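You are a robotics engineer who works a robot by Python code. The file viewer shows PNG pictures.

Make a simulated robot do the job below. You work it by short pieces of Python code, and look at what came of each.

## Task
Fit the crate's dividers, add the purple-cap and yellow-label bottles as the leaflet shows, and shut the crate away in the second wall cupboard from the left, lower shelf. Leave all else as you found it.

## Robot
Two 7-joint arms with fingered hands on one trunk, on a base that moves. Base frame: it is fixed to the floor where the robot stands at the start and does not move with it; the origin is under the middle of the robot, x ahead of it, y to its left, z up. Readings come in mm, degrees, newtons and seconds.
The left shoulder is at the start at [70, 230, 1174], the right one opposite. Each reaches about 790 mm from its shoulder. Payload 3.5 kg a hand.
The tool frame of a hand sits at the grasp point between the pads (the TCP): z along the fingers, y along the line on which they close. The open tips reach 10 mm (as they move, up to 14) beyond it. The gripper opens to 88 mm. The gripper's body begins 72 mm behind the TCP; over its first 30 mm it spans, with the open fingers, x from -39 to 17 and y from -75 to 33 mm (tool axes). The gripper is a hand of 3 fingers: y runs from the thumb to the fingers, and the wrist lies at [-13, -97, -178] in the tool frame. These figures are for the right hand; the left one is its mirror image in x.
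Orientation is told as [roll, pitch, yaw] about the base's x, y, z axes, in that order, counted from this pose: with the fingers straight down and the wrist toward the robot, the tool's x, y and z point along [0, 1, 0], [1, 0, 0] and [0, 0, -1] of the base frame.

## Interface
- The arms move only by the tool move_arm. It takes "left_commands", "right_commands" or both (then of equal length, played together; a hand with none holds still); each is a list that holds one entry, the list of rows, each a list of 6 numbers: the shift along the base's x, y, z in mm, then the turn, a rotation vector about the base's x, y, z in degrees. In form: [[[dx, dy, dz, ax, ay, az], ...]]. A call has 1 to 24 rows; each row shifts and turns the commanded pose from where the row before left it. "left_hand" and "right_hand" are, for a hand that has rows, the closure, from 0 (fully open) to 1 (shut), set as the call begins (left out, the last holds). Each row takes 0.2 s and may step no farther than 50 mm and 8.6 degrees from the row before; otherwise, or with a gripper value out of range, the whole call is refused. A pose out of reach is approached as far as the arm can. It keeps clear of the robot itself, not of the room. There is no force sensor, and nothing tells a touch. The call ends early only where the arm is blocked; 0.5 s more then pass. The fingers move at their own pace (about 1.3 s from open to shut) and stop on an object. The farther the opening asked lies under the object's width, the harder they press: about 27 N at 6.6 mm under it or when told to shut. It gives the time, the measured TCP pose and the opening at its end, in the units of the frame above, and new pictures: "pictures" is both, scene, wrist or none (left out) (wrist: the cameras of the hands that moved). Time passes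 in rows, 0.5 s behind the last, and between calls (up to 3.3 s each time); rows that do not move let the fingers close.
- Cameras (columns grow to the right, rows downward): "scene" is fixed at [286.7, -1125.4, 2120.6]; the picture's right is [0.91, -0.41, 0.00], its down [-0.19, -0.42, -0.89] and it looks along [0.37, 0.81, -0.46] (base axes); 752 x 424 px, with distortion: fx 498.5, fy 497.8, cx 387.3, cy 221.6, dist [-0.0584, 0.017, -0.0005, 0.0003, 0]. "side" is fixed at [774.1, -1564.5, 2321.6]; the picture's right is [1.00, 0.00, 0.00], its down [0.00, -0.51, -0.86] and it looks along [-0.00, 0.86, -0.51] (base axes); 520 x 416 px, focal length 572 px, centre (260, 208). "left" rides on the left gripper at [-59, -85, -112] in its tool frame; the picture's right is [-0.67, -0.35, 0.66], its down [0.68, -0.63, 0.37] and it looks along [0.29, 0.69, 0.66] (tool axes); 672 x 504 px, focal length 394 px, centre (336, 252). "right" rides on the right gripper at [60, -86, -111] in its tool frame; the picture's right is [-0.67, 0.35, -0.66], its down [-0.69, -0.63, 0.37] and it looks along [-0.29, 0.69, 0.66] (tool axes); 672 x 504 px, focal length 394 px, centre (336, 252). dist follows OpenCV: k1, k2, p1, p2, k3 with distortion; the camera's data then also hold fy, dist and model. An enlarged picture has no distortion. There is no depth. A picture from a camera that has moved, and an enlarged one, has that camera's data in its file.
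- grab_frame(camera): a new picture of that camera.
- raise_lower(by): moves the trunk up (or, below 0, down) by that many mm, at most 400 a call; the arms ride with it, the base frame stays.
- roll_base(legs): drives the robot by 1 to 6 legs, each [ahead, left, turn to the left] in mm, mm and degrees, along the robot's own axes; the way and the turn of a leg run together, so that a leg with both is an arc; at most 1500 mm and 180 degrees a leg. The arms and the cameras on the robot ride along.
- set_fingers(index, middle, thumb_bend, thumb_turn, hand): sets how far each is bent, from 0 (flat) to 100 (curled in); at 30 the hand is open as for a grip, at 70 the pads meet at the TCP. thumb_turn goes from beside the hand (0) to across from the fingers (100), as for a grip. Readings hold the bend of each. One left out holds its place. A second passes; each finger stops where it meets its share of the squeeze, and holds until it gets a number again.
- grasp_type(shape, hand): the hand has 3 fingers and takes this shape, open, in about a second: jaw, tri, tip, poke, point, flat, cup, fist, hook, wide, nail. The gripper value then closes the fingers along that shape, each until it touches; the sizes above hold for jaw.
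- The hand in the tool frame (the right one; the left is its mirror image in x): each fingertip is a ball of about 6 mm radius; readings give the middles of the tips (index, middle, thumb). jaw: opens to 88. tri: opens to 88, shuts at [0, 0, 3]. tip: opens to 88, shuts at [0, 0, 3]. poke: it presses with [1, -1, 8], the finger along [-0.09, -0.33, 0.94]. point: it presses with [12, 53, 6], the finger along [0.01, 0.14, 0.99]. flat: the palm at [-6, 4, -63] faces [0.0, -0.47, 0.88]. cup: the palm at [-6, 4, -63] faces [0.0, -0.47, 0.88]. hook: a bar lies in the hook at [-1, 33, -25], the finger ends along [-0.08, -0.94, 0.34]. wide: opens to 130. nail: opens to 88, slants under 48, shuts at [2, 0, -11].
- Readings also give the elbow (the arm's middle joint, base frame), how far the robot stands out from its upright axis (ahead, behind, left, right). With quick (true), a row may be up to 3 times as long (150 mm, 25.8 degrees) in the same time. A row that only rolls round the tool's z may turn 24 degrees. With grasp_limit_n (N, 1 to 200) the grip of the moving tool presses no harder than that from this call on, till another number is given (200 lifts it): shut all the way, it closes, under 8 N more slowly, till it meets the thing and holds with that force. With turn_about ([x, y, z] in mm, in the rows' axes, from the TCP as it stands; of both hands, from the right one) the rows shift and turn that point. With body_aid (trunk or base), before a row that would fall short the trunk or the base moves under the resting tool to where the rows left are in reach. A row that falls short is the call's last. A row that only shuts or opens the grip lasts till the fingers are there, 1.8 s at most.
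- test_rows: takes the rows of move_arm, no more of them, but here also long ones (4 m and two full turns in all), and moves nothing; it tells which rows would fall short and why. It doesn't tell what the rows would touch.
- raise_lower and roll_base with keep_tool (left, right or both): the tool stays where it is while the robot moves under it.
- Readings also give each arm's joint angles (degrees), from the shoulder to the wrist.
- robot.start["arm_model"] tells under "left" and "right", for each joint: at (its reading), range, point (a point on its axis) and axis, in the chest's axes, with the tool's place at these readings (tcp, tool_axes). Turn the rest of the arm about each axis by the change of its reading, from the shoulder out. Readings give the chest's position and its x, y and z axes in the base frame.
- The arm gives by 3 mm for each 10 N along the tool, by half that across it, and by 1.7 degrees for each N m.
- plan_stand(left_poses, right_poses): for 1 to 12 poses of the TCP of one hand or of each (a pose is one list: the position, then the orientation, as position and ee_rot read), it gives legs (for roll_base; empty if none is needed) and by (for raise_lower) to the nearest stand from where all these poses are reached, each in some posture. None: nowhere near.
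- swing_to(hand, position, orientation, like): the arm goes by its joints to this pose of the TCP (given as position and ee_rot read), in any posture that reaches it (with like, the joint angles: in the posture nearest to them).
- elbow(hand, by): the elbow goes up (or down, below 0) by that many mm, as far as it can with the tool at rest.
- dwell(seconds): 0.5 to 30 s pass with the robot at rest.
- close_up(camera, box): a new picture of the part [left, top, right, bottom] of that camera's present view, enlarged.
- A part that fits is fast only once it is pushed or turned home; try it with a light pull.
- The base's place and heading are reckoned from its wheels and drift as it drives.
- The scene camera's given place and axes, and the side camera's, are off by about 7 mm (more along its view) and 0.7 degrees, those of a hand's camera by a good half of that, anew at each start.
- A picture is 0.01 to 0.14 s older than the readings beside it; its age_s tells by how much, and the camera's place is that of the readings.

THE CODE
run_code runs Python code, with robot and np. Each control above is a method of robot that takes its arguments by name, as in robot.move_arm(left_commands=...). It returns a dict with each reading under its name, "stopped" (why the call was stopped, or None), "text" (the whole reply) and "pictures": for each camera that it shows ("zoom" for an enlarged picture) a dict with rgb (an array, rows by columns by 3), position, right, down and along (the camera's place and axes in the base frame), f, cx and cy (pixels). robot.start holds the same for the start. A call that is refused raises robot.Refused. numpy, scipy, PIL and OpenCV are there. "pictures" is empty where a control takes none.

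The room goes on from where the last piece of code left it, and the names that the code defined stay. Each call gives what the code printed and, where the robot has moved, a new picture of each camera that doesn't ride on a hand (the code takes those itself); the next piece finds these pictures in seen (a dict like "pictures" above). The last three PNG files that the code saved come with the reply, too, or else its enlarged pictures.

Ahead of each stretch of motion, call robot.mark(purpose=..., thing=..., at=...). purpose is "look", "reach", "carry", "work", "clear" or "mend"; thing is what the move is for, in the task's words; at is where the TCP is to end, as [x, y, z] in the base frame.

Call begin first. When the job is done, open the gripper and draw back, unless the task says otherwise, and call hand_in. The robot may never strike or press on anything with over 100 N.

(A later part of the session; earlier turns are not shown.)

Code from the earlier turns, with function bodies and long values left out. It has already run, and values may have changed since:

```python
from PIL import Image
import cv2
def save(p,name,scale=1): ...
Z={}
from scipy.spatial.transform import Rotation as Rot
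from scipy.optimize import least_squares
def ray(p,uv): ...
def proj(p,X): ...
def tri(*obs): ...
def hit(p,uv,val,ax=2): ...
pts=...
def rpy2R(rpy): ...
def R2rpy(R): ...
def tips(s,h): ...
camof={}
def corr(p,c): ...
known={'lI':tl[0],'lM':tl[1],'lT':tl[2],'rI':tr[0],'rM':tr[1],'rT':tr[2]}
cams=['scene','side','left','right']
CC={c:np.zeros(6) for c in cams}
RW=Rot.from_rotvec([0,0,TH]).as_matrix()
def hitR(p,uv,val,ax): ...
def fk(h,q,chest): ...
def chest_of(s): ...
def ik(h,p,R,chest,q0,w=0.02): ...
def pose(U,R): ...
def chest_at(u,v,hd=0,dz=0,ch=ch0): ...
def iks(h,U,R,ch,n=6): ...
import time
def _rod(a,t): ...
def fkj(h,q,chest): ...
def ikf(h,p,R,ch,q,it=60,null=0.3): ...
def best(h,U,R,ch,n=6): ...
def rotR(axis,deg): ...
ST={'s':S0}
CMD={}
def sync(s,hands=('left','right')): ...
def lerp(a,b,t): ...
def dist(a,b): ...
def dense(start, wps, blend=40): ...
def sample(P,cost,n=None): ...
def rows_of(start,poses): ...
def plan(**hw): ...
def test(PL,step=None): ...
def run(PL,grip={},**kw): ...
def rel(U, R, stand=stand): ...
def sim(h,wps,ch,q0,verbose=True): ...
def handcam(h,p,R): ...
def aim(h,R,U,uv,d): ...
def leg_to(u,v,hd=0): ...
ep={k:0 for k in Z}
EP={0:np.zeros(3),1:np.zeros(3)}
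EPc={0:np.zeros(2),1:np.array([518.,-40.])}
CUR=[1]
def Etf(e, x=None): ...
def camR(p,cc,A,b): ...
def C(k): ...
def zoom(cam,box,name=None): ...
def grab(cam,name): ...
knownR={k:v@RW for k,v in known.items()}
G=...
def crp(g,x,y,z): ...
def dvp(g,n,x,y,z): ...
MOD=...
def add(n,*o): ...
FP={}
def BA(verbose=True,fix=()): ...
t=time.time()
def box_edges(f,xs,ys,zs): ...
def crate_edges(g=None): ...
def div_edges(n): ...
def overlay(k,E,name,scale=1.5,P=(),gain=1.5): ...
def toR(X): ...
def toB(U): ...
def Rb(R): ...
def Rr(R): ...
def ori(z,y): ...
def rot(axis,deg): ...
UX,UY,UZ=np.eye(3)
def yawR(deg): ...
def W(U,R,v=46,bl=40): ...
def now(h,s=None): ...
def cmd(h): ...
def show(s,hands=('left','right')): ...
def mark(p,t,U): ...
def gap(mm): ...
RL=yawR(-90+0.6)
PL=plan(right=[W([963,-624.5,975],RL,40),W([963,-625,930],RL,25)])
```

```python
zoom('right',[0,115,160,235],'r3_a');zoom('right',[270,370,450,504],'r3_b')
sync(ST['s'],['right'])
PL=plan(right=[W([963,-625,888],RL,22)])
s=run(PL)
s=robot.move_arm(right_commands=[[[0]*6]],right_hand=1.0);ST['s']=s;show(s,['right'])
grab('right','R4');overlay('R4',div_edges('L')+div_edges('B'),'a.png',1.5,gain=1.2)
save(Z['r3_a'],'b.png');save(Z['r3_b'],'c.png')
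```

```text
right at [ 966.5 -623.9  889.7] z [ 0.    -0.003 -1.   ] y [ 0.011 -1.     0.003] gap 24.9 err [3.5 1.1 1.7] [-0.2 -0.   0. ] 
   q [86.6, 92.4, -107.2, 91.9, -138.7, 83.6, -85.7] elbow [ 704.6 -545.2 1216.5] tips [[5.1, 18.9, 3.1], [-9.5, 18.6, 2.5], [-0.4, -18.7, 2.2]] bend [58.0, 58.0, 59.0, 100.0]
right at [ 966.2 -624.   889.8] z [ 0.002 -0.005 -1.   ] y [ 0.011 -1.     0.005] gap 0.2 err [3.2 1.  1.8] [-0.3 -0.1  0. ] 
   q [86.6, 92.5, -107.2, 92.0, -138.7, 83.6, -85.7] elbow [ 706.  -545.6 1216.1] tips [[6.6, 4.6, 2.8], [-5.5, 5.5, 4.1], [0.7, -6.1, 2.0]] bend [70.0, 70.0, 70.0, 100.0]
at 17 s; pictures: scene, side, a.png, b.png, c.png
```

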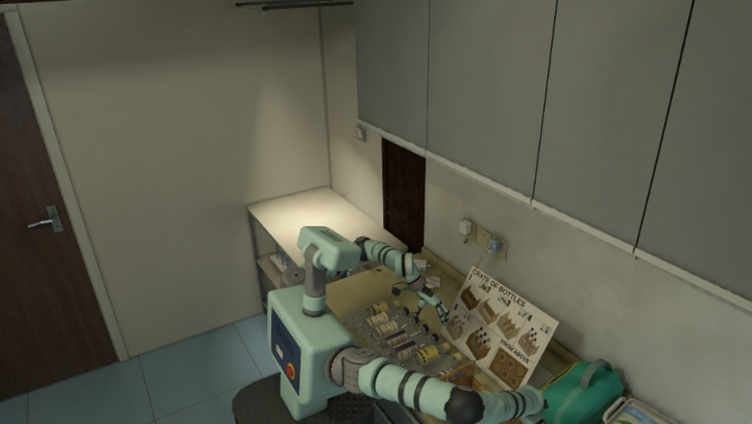

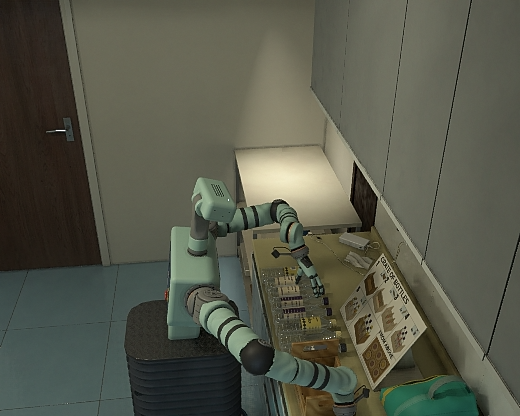

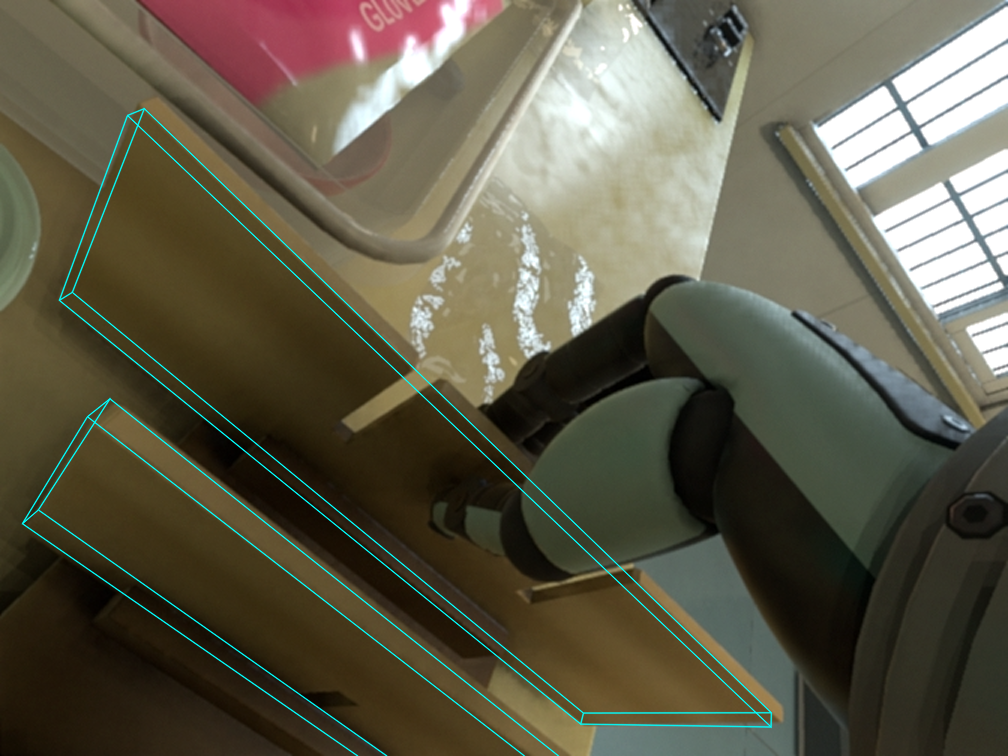

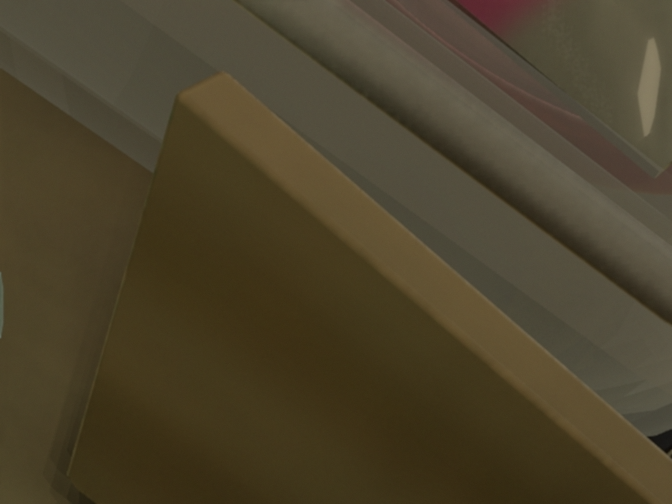

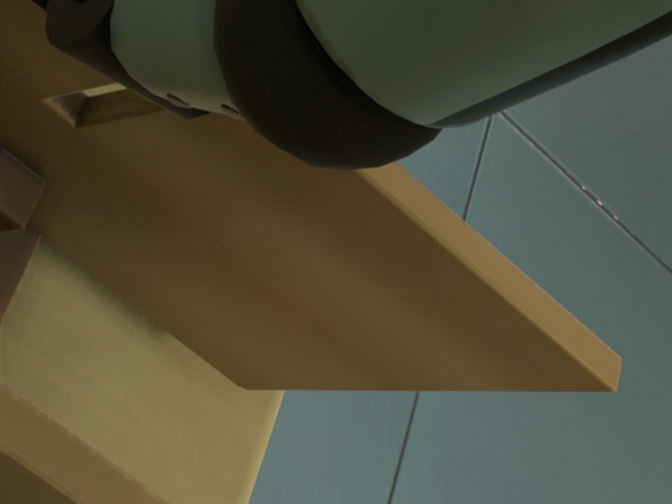

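```python
CMD['right']=(CMD['right'][0]+(toB([4.8,-.5,-.6])-toB([0,0,0]))*0.7,CMD['right'][1])
c,Rc=cmd('right')
R_in=yawR(0.3)
PL=plan(right=[W(c+[0,0,45],Rc,20,10),W([c[0],c[1]+5,1045],Rc,40,45),W([943.5,-363,1050],R_in,44,15),W([943.5,-363,1030],R_in,20)])
if test(PL):
    mark('carry','long divider',[943.5,-363,886])
    s=run(PL)
    grab('right','R5');save(Z['R5'],'a.png',1.5);grab('left','L5');save(Z['L5'],'b.png',1.5)
```

```text
18 rows: every row is in reach
right fingertips at the last pose, as now bent (base frame): [[985.0, -231.0, 1026.0], [988.0, -242.0, 1026.0], [975.0, -238.0, 1027.0]]
right at [ 942.3 -362.  1029.8] z [ 0.004 -0.003 -1.   ] y [1.    0.011 0.003] gap 0.1 err [-1.2  1.  -0.2] [-0.2 -0.2  0.3] 
   q [102.7, 109.2, -92.4, 135.7, -125.3, 65.4, -140.7] elbow [ 621.5 -553.8 1254.7] tips [[5.0, 5.7, 2.4], [-11.8, 5.3, 3.5], [0.1, -6.4, 1.7]] bend [70.0, 70.0, 70.0, 100.0]
at 21 s; pictures: scene, side, a.png, b.png
```

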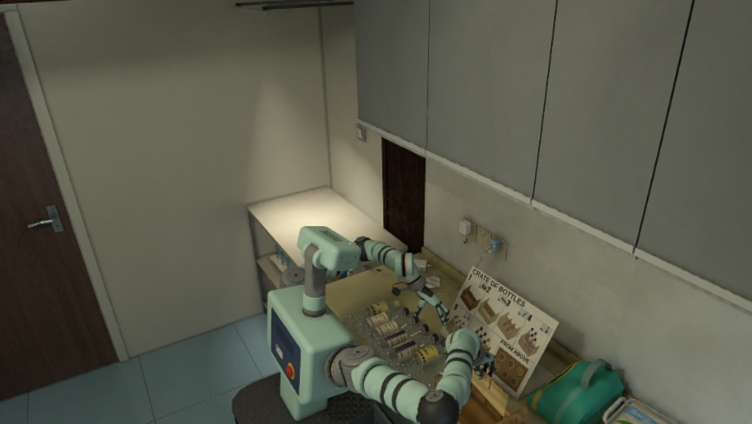

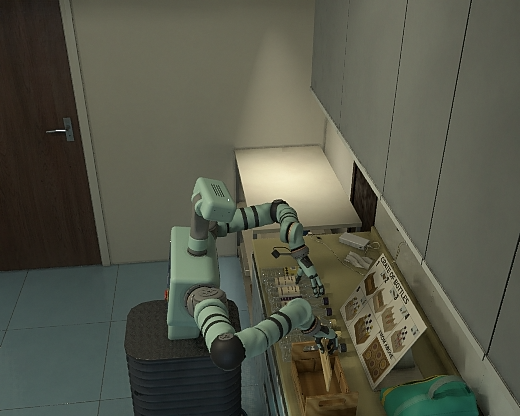

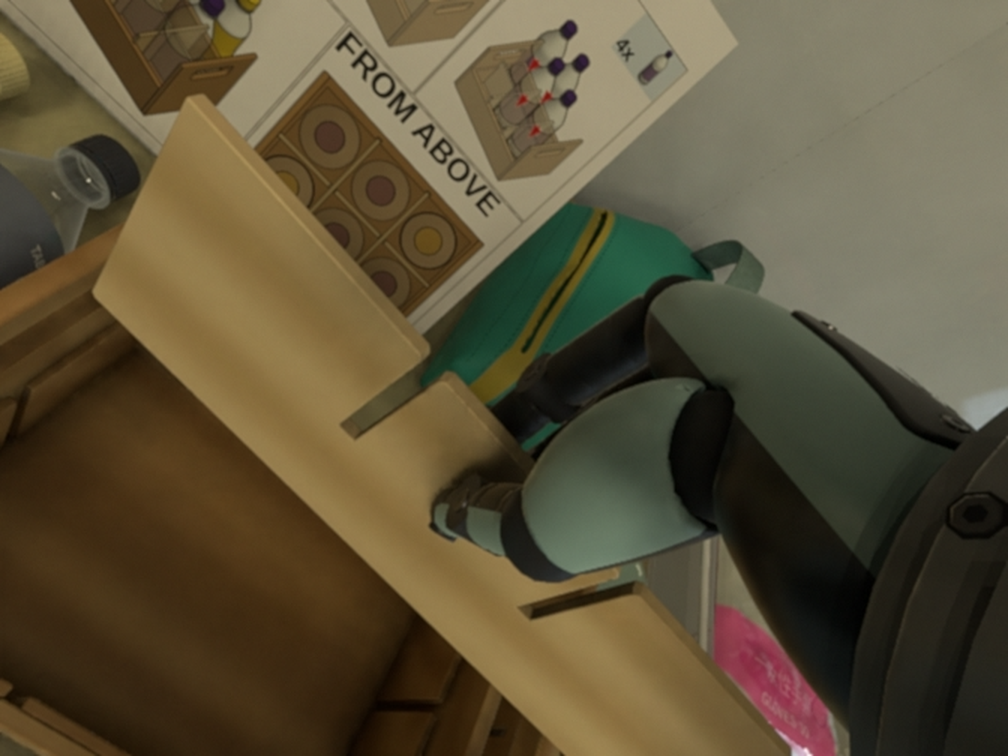

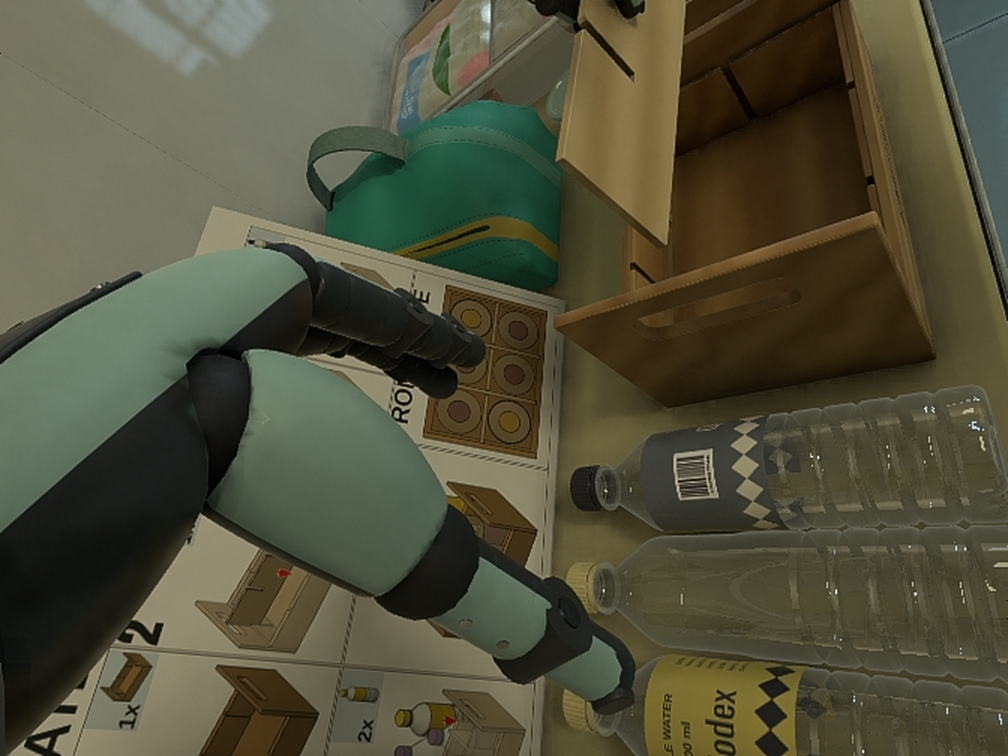

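```python
zoom('right',[0,50,330,298],'r5_a');zoom('left',[340,0,570,173],'l5_a');zoom('side',[290,335,370,416],'si5');
```

```text
at 21 s; pictures: 079_zoom.png, 080_zoom.png, 081_zoom.png
```

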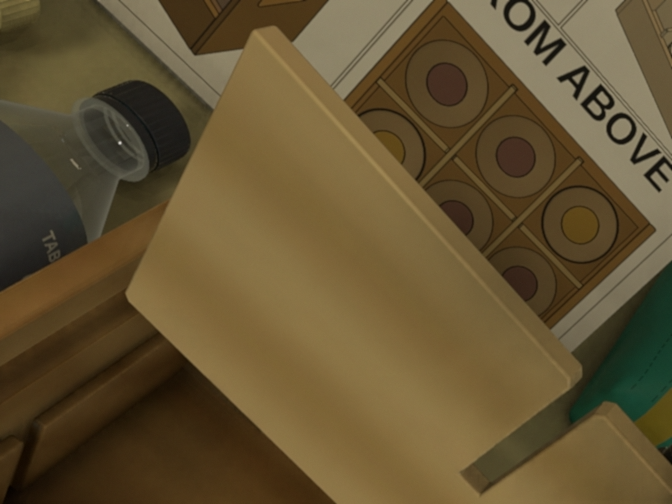

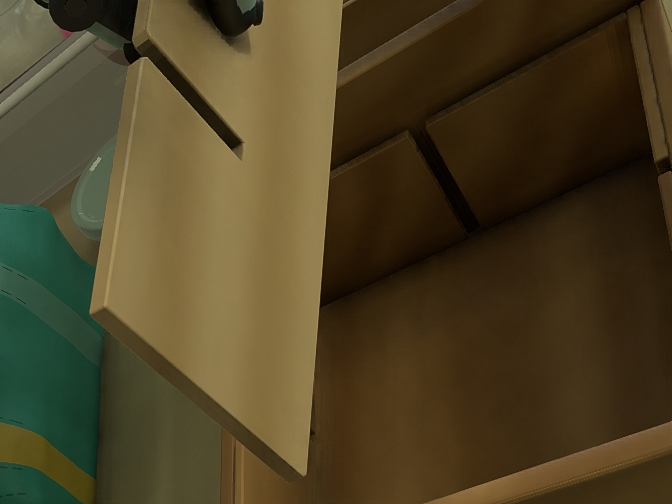

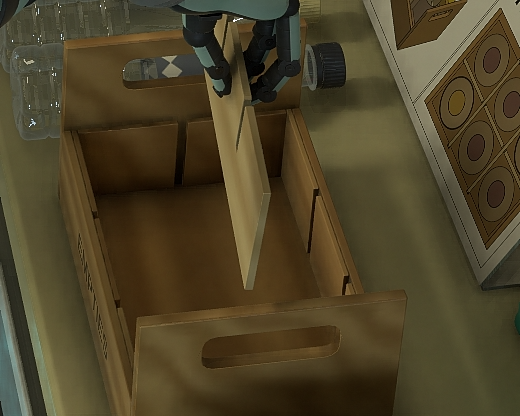

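```python
zoom('right',[230,345,540,504],'r5_b');zoom('right',[0,140,160,320],'r5_c');zoom('scene',[450,350,560,424],'sc5');
```

```text
at 21 s; pictures: 082_zoom.png, 083_zoom.png, 084_zoom.png
```

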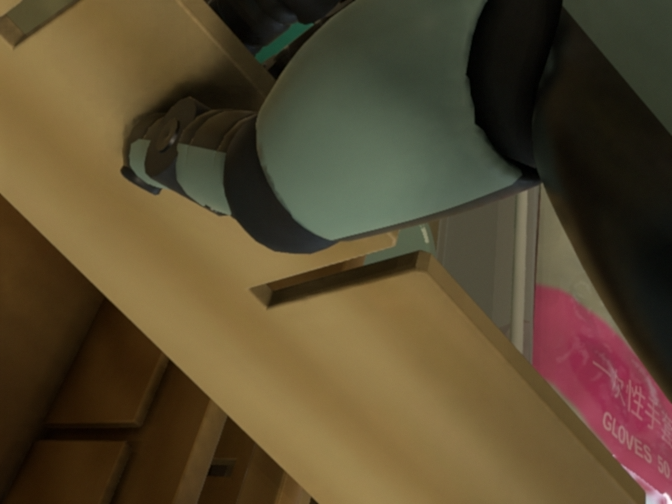

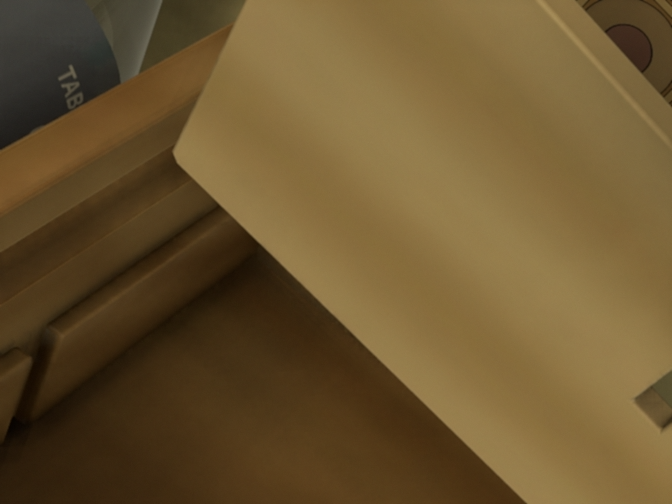

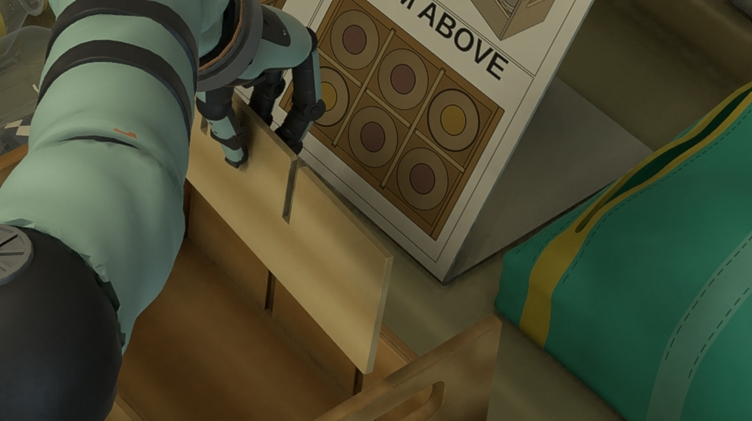

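```python
def inst(n,U,R):
    rv=np.degrees(Rot.from_matrix(R).as_rotvec())
    for k,v in zip('uvzabc',np.r_[U,rv]): G[n+'_'+k]=float(v)
def ipose(n,g=None):
    g=g or G;return np.array([g[n+'_'+k] for k in 'uvz']),Rot.from_rotvec(np.radians([g[n+'_'+k] for k in 'abc'])).as_matrix()
LOC={'t+':lambda g,L:(L,g['t'],g['H']),'t+f':lambda g,L:(L,-g['t'],g['H']),'b+':lambda g,L:(L,g['t'],0),'b+f':lambda g,L:(L,-g['t'],0),
't-':lambda g,L:(-L,g['t'],g['H']),'t-f':lambda g,L:(-L,-g['t'],g['H']),'b-':lambda g,L:(-L,g['t'],0),'b-f':lambda g,L:(-L,-g['t'],0),
's+o':lambda g,L:(g['vg']+g['sw'],g['t'],g['H']),'s+i':lambda g,L:(g['vg']-g['sw'],g['t'],g['H']),'s-o':lambda g,L:(-g['vg']-g['sw'],g['t'],g['H']),'s-i':lambda g,L:(-g['vg']+g['sw'],g['t'],g['H']),
's+d':lambda g,L:(g['vg'],g['t'],g['H']-g['sd']),'s-d':lambda g,L:(-g['vg'],g['t'],g['H']-g['sd']),
'sl':lambda g,L:(0,g['t'],g['sd']),'sb+':lambda g,L:(g['sw'],g['t'],0),'sb-':lambda g,L:(-g['sw'],g['t'],0)}
def iadd(n,Lk,loc,*o):
    def f(g):
        p,R=ipose(n,g);return p+R@np.array(LOC[loc](g,g[Lk]))
    MOD[n+loc]=f;add(n+loc,*o)
def iedges(n,Lk):
    p,R=ipose(n);return box_edges(lambda x,y,z:p+R@np.array([x,y,z]),(-G[Lk],G[Lk]),(-G['t'],G['t']),(0,G['H']))
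add('LbtL',('r3_a',(176,96)));add('LbtR',('r3_a',(226,71)));add('LbbL',('r3_a',(67,480)))
MOD['LftL']=lambda g:dvp(g,'L',-g['LL'],g['t'],g['H']);add('LftL',('r3_b',(617,392)));add('LfbL',('r3_b',(246,389)));add('Ls2d',('r3_b',(60,113)))
add('gLt',('r5_c',(42,349)),('si5',(182,123)));add('gLb',('r5_c',(21,423)));add('gRt',('r5_b',(135,434)));add('gRb',('r5_b',(42,432)));add('fBL',('r5_c',(258,252)));add('fBR',('r5_b',(106,299)))
inst('P5',[943,-360,973],rot(UZ,90))
iadd('P5','LL','t+',('r5_a',(253,32)),('l5_a',(104,308)));iadd('P5','LL','t+f',('r5_a',(276,25)),('l5_a',(89,313)))
iadd('P5','LL','b+',('r5_a',(125,295)),('r5_c',(172,157)),('l5_a',(308,475)));iadd('P5','LL','b+f',('l5_a',(291,482)))
iadd('P5','LL','s+o',('r5_a',(573,384)),('l5_a',(146,56)));iadd('P5','LL','s+i',('r5_a',(608,415)))
iadd('P5','LL','s+d',('r5_a',(470.5,483.5)),('l5_a',(243.5,151)));iadd('P5','LL','s-d',('r5_b',(258.5,298)),('sc5',(286,220)));iadd('P5','LL','s-o',('r5_b',(421,265)))
iadd('P5','LL','t-',('si5',(264,194)),('sc5',(386,260)));iadd('P5','LL','b-',('si5',(245,290)),('sc5',(365,375)));iadd('P5','LL','t-f',('si5',(271,193)),('sc5',(393,257)))
BA()
p,R=ipose('P5');print(p,np.degrees(Rot.from_matrix(R@rot(UZ,90).T).as_rotvec()))
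```

```text
big gRt r_crate [ 2.1 -5.5]
  big AftL r_div [ 1.2 -4.1]
  big gRt r5_b [-4.5 -0.8]
  big fBR r5_b [ 18.4 -33.7]
  big gLt r5_c [ 7.  -3.5]
  big gLb r5_c [-4.2  7.7]
  big LftL r3_b [-7.8 -0.7]
scene [-0.23  0.55  2.46 -0.15 -0.24  0.73]
side [-0.01 -3.16 -0.14  0.07  0.24 -0.14]
left [ 3.73  2.51  2.3  -0.08  0.02 -0.07]
right [ 5.99 -4.02 -5.51  0.06  0.16 -0.07]
{0: [0.0, 0.0, 0.0], 1: [1.63, 0.75, 0.08]}
{'cu': 944.5, 'cv': -361.5, 'cyaw': 0.3, 'z0': 821.3, 'a': 80.7, 'b': 119.6, 'te': 6.3, 'ai': 71.5, 'bi': 108.6, 'He': 137.9, 'Hs': 64.2, 'hf': 7.2, 'vg': 36.7, 'Lu': 963.2, 'Lv': -625.5, 'Lyaw': 0.8, 'Ltilt': 0.0, 'Au': 961.7, 'Av': -529.9, 'Ayaw': 0.3, 'Atilt': -0.5, 'Bu': 962.4, 'Bv': -578.1, 'Byaw': 0.4, 'Btilt': 0.2, 'zd': 833.7, 'LL': 110.9, 'SL': 74.8, 'H': 75.9, 't': 2.2, 'sw': 3.6, 'sd': 38.4, 'P5_u': 939.0, 'P5_v': -368.5, 'P5_z': 975.9, 'P5_a': 2.6, 'P5_b': 4.9, 'P5_c': 84.8}
[ 939.  -368.5  975.9] [-1.5  4.9 -5.1]
at 21 s; pictures: none, as the robot has not moved
```

```python
pts['fBR']=[o for o in pts['fBR'] if o[0]!='r5_b']
BA(verbose=False)
def inhand(n,h='right'):
    p,R=ipose(n);tp,tR=now(h);return tR.T@(p-tp),tR.T@R
IH=inhand('P5');print(IH[0],np.degrees(Rot.from_matrix(IH[1]@ori([0,0,-1],[0,-1,0])).as_rotvec()))
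def tool_for(U,R,IH):
    tR=R@IH[1].T;return np.array(U)-tR@IH[0],tR
def bias(h):
    # command minus measured, to be added to the next aim
    c,Rc=cmd(h);p,R=now(h);return c-p,Rc@R.T
Rlong=rot(UZ,90+G['cyaw'])
U,R=tool_for([G['cu'],G['cv'],965],Rlong,IH);print(U,now('right')[0])
bp,bR=bias('right')
PL=plan(right=[W(U+bp*0.5+[0,0,7],R,18,4),W(U+bp*0.5,R,10)])
test(PL);s=run(PL)
def pred(n,IH,h='right'):
    tp,tR=now(h);inst(n,tp+tR@IH[0],tR@IH[1])
pred('P6',IH);print(ipose('P6')[0])
zoom('right',[0,50,330,298],'r6_a');zoom('left',[340,0,570,173],'l6_a');zoom('side',[290,335,370,416],'si6')
for k,f in zip(['r6_a','l6_a','si6'],'abc'): overlay(k,iedges('P6','LL')+crate_edges(),f+'.png',1.5,gain=1.3)
```

```text
big gRt r_crate [ 2.2 -5.6]
  big AftL r_div [ 1.2 -4.1]
  big gLt r5_c [ 7.2 -3.3]
  big gLb r5_c [-3.8  7.7]
  big LftL r3_b [-8.  -0.9]
[-5.7 -4.3 53.9] [ 5.1 -1.2  5.6]
[ 943.6 -356.6 1019.2] [ 943.  -362.3 1029.8]
4 rows: every row is in reach
right fingertips at the last pose, as now bent (base frame): [[985.0, -225.0, 1016.0], [988.0, -242.0, 1016.0], [975.0, -233.0, 1016.0]]
right at [ 943.4 -357.2 1020.2] z [ 0.086  0.028 -0.996] y [0.991 0.104 0.089] gap 0.1 err [-0.8 -0.1  0.9] [0.1 0.  0.1] 
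   q [99.7, 111.8, -94.1, 138.1, -128.1, 53.8, -138.2] elbow [ 611.5 -558.9 1252.2] tips [[3.5, -9.7, -3.3], [-12.8, 9.0, 3.3], [-19.0, 3.4, -3.8]] bend [76.0, 66.0, 73.0, 100.0]
[ 944.4 -361.8  966. ]
at 23 s; pictures: scene, side, a.png, b.png, c.png
```

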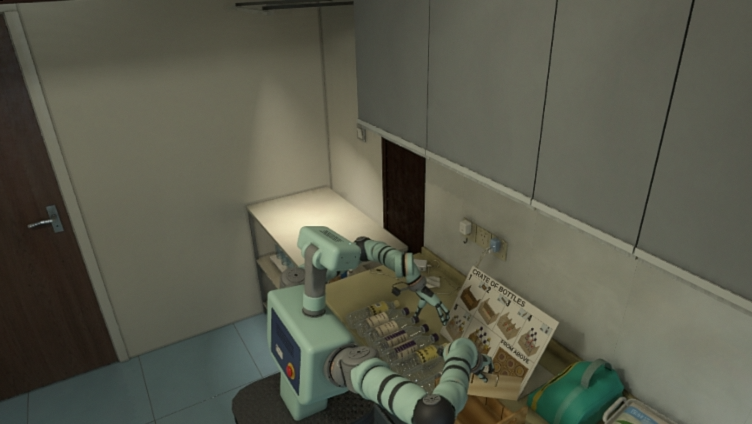

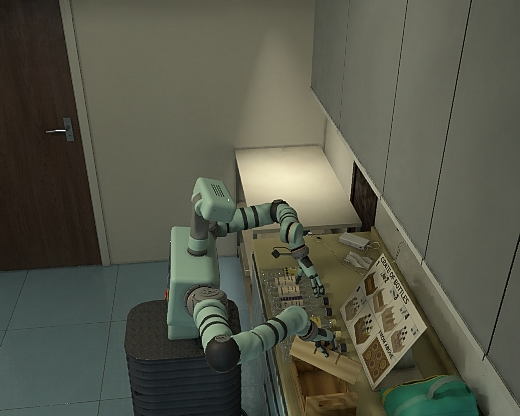

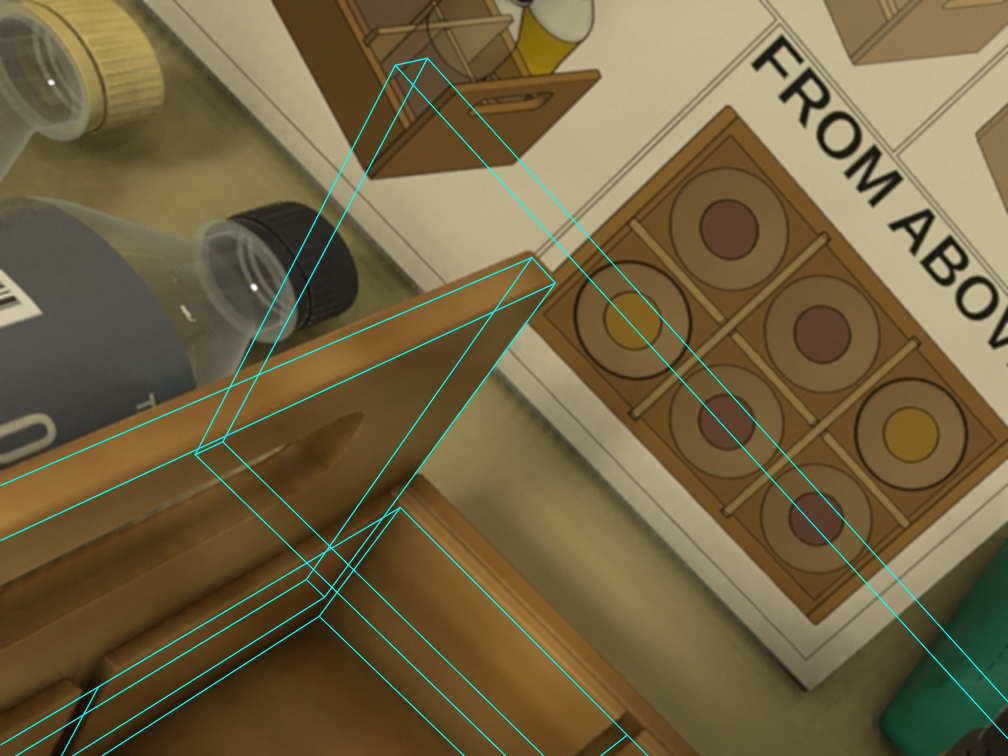

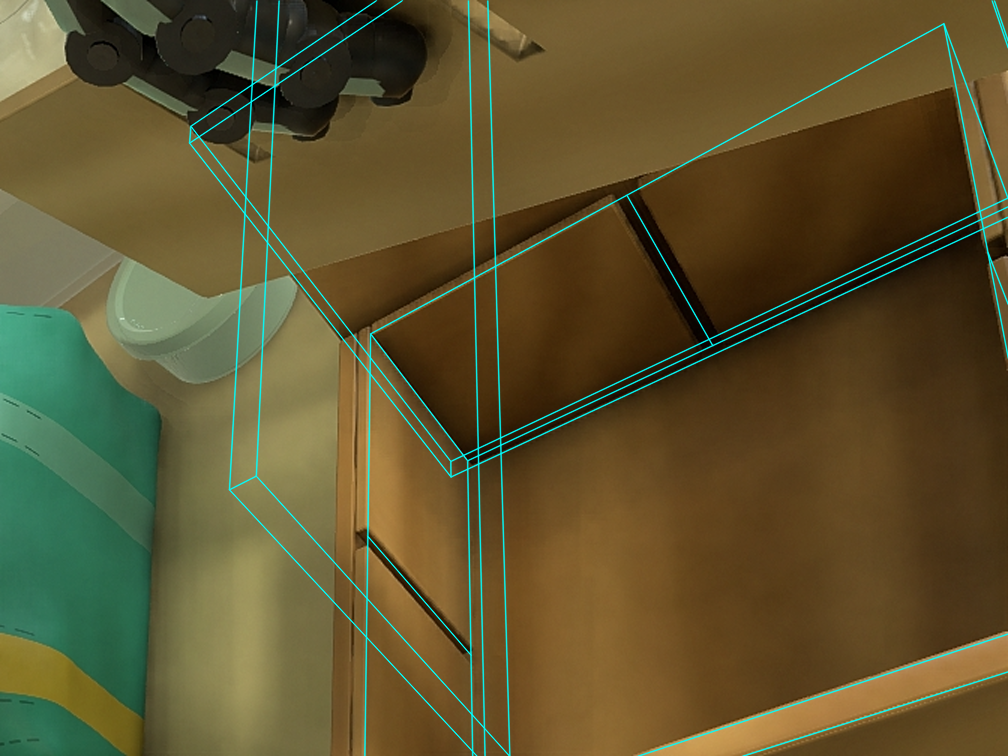

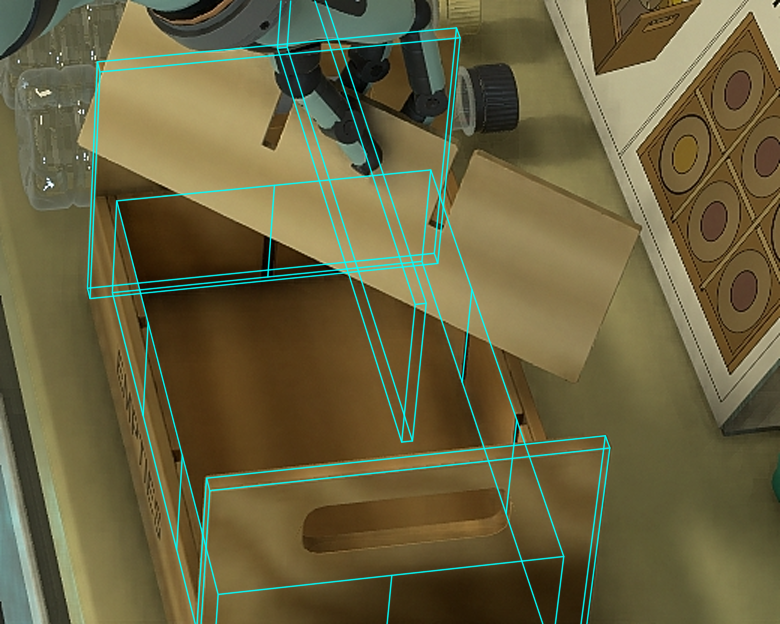

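```python
grab('right','R7');save(Z['R7'],'a.png',1.5)
zoom('left',[330,0,672,200],'l7');zoom('side',[280,325,375,400],'si7')
save(Z['l7'],'b.png',1.5);save(Z['si7'],'c.png',1.5)
r=robot.grab_frame(camera='scene');print(r['text'])
```

```text
taken
at 23 s; pictures: a.png, b.png, c.png
```

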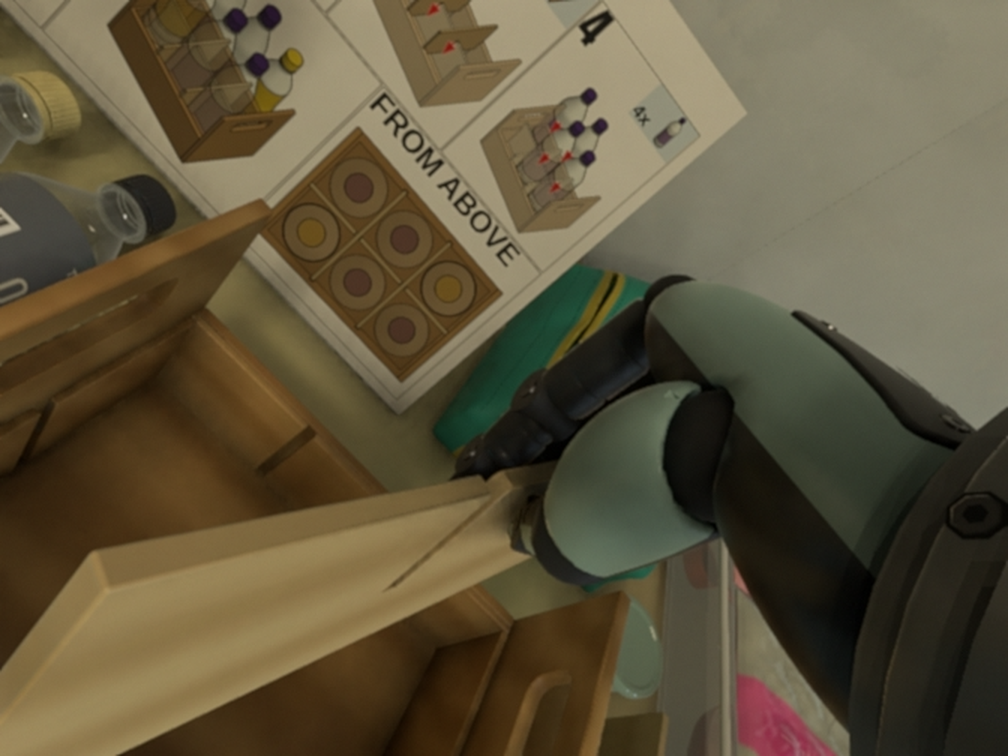

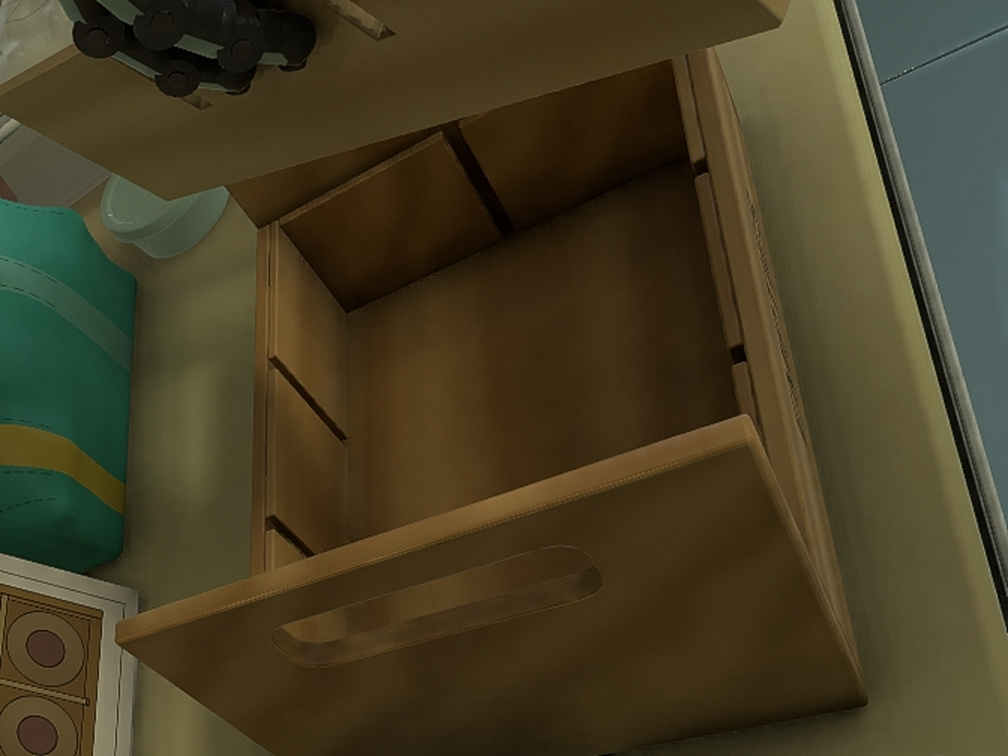

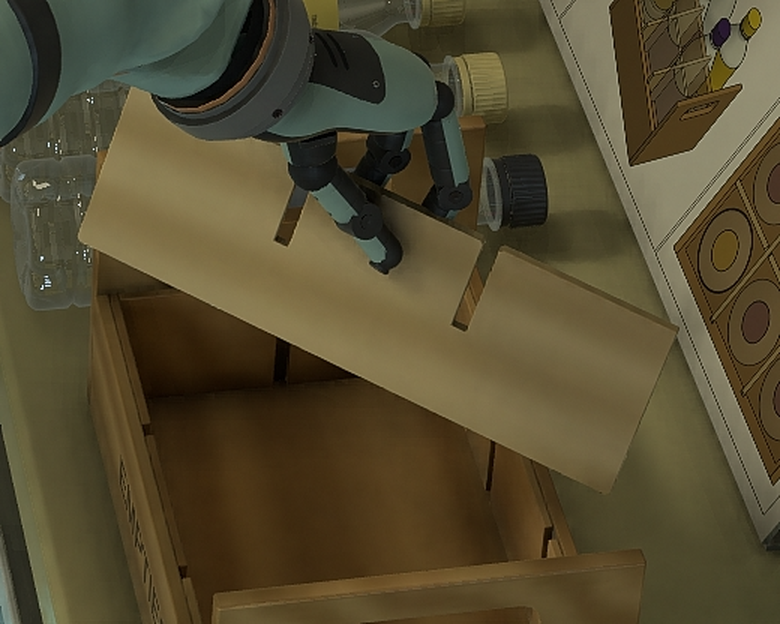

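```python
LOC['s+df']=lambda g,L:(g['vg'],-g['t'],g['H']-g['sd'])
def fitpose(Lk,obs,U0,R0_,sc=1.0,prior=None):
    cs={c:C(c) for c,_,_ in obs}
    def res(x):
        R=Rot.from_rotvec(x[3:]).as_matrix()@R0_;r=[]
        for c,loc,uv in obs:
            P=x[:3]+R@np.array(LOC[loc](G,G[Lk]));d=np.linalg.norm(P-cs[c]['position'])
            r+=list((proj(cs[c],P)[0]-np.array(uv)/sc)/np.hypot(1.8,0.45*cs[c]['f']/d))
        return np.array(r)
    s=least_squares(res,np.r_[U0,0,0,0],loss='soft_l1')
    print('res',np.round(s.fun,1))
    return s.x[:3],Rot.from_rotvec(s.x[3:]).as_matrix()@R0_
p,R=fitpose('LL',[('si7','b+',(78,239)),('si7','b-',(608,493)),('si7','t-',(676,333)),('si7','s+d',(283,241)),('si7','s-d',(460,326)),('si7','s-o',(501,250)),('R7','t+',(106,589)),('R7','t+f',(95,551)),('R7','s+d',(387,588)),('l7','b-f',(170,199)),('l7','b+f',(781,26)),('l7','s+df',(388,36))],[940,-380,970],rot(UZ,145),sc=1.5)
inst('P7',p,R);print(p);print(np.array2string(R,precision=3))
IH=inhand('P7');print(IH[0],np.array2string(IH[1],precision=3))
tp=np.array(ST['s']['right_fingertips']);print('tips in plate frame',(tp-IH[0])@IH[1])
U,Rt=tool_for([G['cu'],G['cv'],829],Rlong,IH);print(U,np.array2string(Rt,precision=2))
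print('wrist',U+Rt@[-13,-97,-178],'cam',U+Rt@[60,-86,-111],'body',U+Rt@[-39,-75,-72],U+Rt@[17,-75,-72])
```

```text
res [ 0.5 -0.4 -0.5  0.2 -0.6 -0.1 -0.3  0.7 -0.6  0.5 -0.5 -0.   0.1 -0.  -0.4 -0.   0.1  0.8 -1.1  0.2 -0.5 -0.5 -1.3  0.8]
[ 933.6 -376.3  968.8]
[[-0.83  -0.473  0.294]
 [ 0.525 -0.842  0.126]
 [ 0.188  0.259  0.947]]
[-18.9 -16.2  49.8] [[ 0.613 -0.782  0.112]
 [-0.751 -0.534  0.389]
 [-0.244 -0.322 -0.915]]
tips in plate frame [[21.8 -3.8 53.6]
 [-3.9 -3.2 53. ]
 [-1.7  6.9 56.7]]
[ 951.9 -349.7  883. ] [[ 0.78  0.54  0.32]
 [ 0.62 -0.75 -0.24]
 [ 0.11  0.39 -0.91]]
wrist [ 832.  -241.9 1006.6] cam [ 916.5 -221.4  957.8] body [ 857.9 -300.2  915.3] [ 901.5 -265.6  921.6]
at 23 s; pictures: none, as the robot has not moved
```

```python
def obj_wps(IH,poses,bp=np.zeros(3)):
    out=[]
    for U,R,v,bl in poses:
        a,b=tool_for(U,R,IH);out.append(W(a+bp,b,v,bl))
    return out
p7,R7=ipose('P7');tgt=(np.array([G['cu'],G['cv'],970.]),Rlong)
mid=lerp((p7,R7),tgt,0.35);mid2=lerp((p7,R7),tgt,0.8)
PL=plan(right=obj_wps(IH,[(mid[0]+[0,0,14],mid[1],28,20),(mid2[0]+[0,0,10],mid2[1],28,20),(tgt[0],tgt[1],22,0)]))
if test(PL):
    mark('mend','long divider',tool_for(*tgt,IH)[0])
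    s=run(PL)
    pred('P8',IH);print(ipose('P8')[0])
    grab('right','R8');zoom('left',[340,0,570,173],'l8');zoom('side',[290,335,370,416],'si8')
    for k,f in zip(['R8','l8','si8'],'abc'): overlay(k,iedges('P8','LL')+crate_edges(),f+'.png',1.5,gain=1.3)
```

```text
14 rows: every row is in reach
right fingertips at the last pose, as now bent (base frame): [[983.0, -213.0, 1022.0], [985.0, -240.0, 1022.0], [974.0, -238.0, 1026.0]]
right at [ 951.4 -348.5 1023.5] z [ 0.326 -0.249 -0.912] y [ 0.538 -0.744  0.396] gap 0.1 err [-0.5  1.2 -0.5] [-0.4 -0.1  0.1] 
   q [151.1, 67.7, -146.0, 144.6, -156.1, 107.1, -61.5] elbow [ 752.4 -426.1 1351. ] tips [[3.6, -10.8, -3.8], [-10.9, 7.8, 4.3], [-19.0, 3.4, -3.8]] bend [77.0, 67.0, 73.0, 100.0]
[ 944.3 -360.5  969.6]
at 28 s; pictures: scene, side, a.png, b.png, c.png
```

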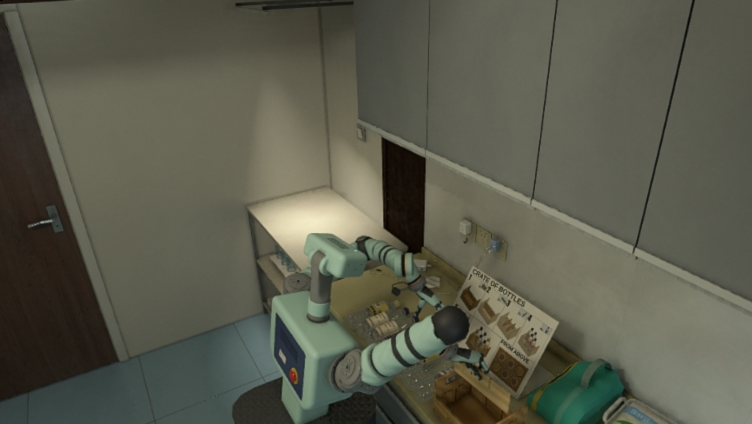

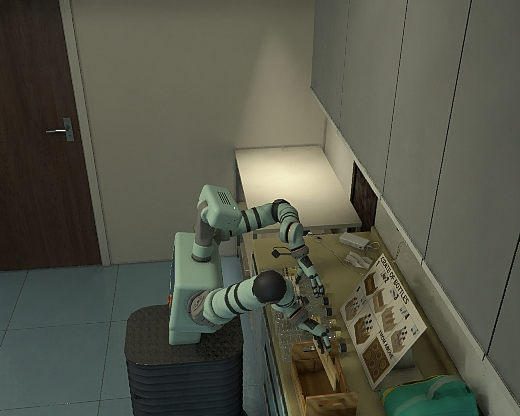

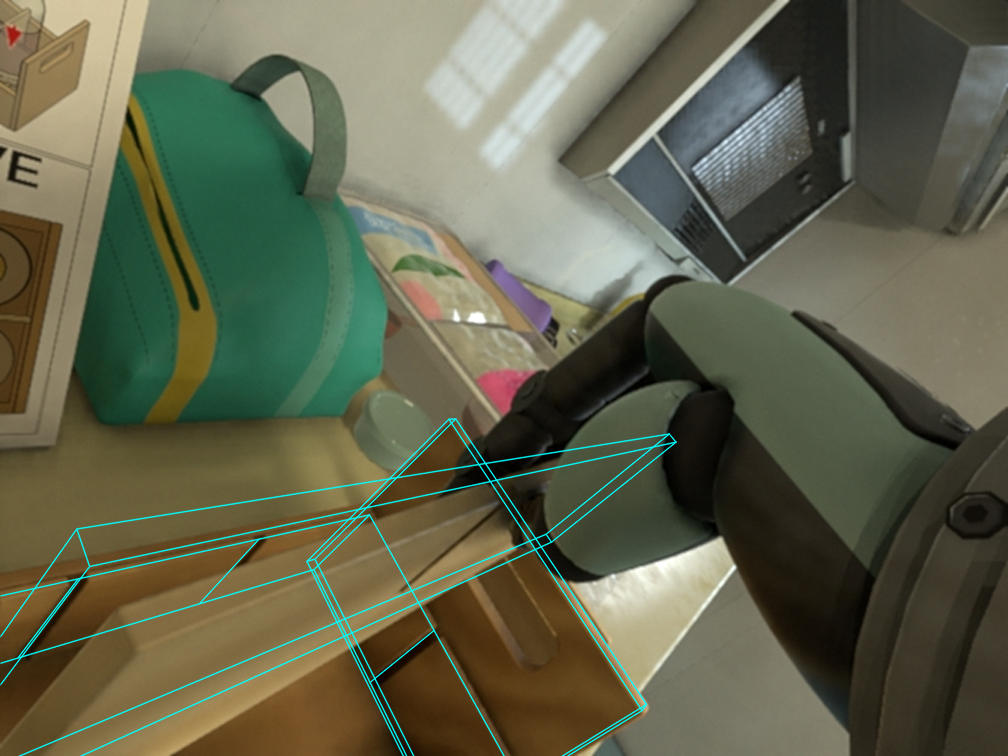

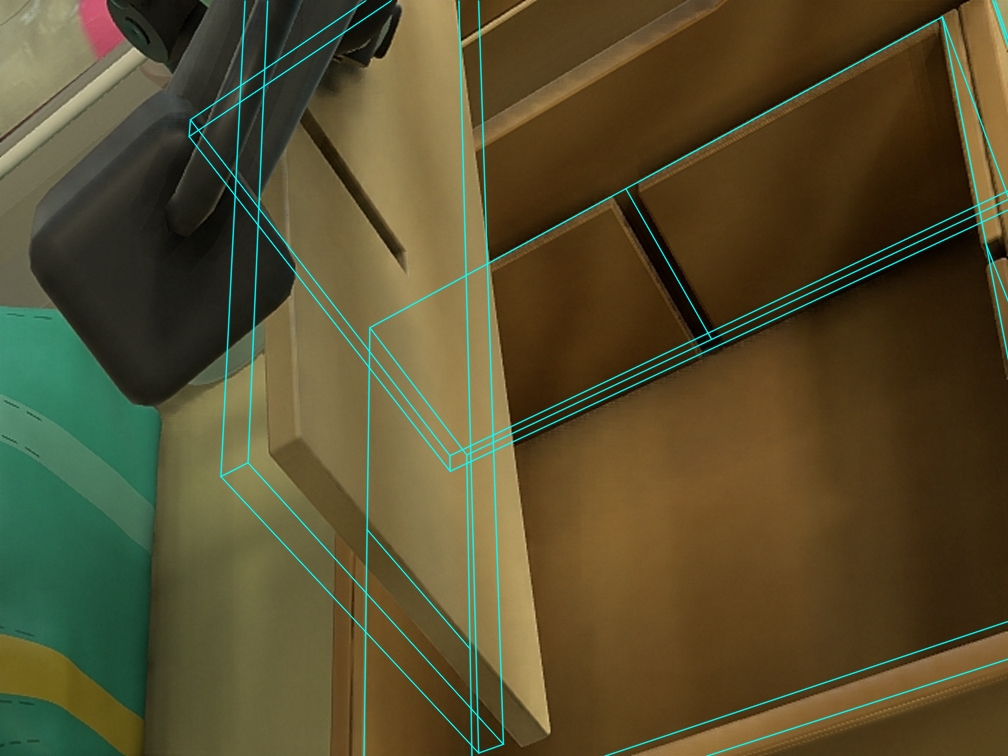

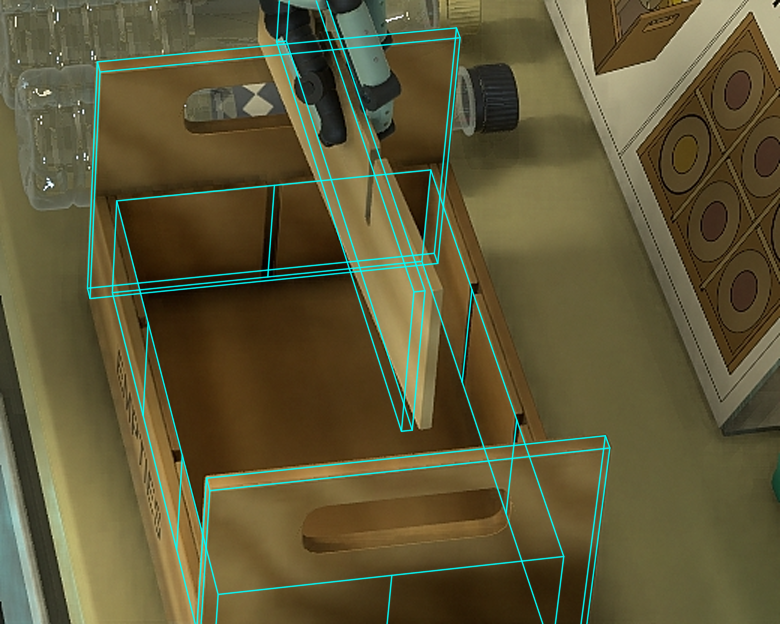

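```python
p,R=fitpose('LL',[('si8','t-',(432,292)),('si8','t-f',(443,290)),('si8','b-',(420,429)),('si8','b-f',(431,428)),('si8','s-d',(368,222)),('l8','t+',(303,438)),('l8','t+f',(269,452)),('l8','b+',(551,733)),('l8','b+f',(521,748)),('l8','s+d',(405,261)),('R8','t+',(135,650)),('R8','t+f',(121,607)),('R8','s+d',(398,592))],*ipose('P8'),sc=1.5)
inst('P8',p,R);print(p,np.degrees(Rot.from_matrix(R@Rlong.T).as_rotvec()))
IH=inhand('P8');print(IH[0])
# where the crate shows in these same pictures
for k,n,uv in [('l8','gRt',(627,196)),('l8','gRb',(704,345)),('si8','gLt',(273,185)),('R8','gRt',(433,631))]:
    print(k,n,hit(C(k),np.array(uv)/1.5,MOD[n](G)[2])-MOD[n](G))
tg=lambda z,v=20,bl=5:(np.array([G['cu'],G['cv'],z]),Rlong,v,bl)
PL=plan(right=obj_wps(IH,[tg(966,12,3),tg(892,22)]))
test(PL)
```

```text
res [-0.1  0.1 -0.2  0.1  0.4  0.2  0.2 -0.1 -0.2  0.9  0.1 -1.6  1.4 -1.1 -0.9 -0.5  0.3 -1.7  0.3 -0.4 -3.2 -0.7 -4.  -0.3 -4.1  0.3]
[ 944.6 -359.3  969. ] [ 0.1 -1.   4.3]
[-17.9 -17.2  50.2]
l8 gRt [-0.1  2.7  0. ]
l8 gRb [2.1 0.7 0. ]
si8 gLt [-0.6  0.3  0. ]
R8 gRt [0.  0.9 0. ]
7 rows: every row is in reach
right fingertips at the last pose, as now bent (base frame): [[984.0, -213.0, 945.0], [986.0, -238.0, 944.0], [975.0, -238.0, 949.0]]
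at 28 s; pictures: scene, side
```

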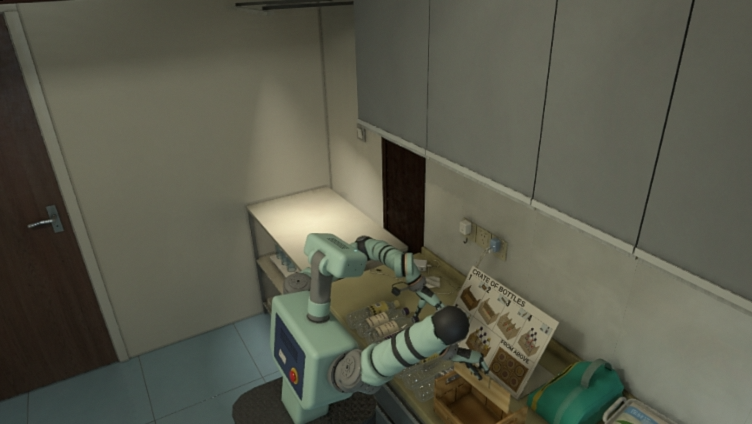

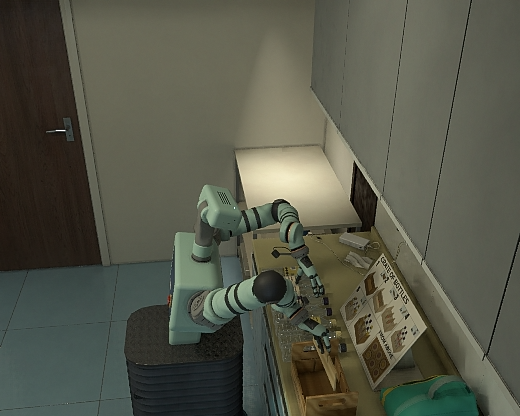

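```python
mark('carry','long divider',tool_for([G['cu'],G['cv'],860],Rlong,IH)[0])
s=run(PL,grasp_limit_n=12)
pred('P9',IH);print(ipose('P9')[0])
grab('right','R9');zoom('left',[390,0,600,158],'l9');zoom('side',[290,335,370,416],'si9')
for k,f in zip(['R9','l9','si9'],'abc'): overlay(k,iedges('P9','LL'),f+'.png',1.5,gain=1.4)
```

```text
right at [ 952.4 -351.2  946.8] z [ 0.297 -0.283 -0.912] y [ 0.491 -0.774  0.4  ] gap 0.1 err [-0.8 -0.2  0.4] [-0.7 -0.3  0.4] 
   q [134.4, 56.1, -145.1, 140.4, -160.8, 109.0, -46.5] elbow [ 818.6 -386.7 1313.8] tips [[4.0, -3.6, -0.4], [-7.9, 9.6, 6.1], [-14.3, 1.4, -1.8]] bend [73.0, 65.0, 70.0, 100.0]
[ 944.2 -362.2  892.5]
at 30 s; pictures: scene, side, a.png, b.png, c.png
```

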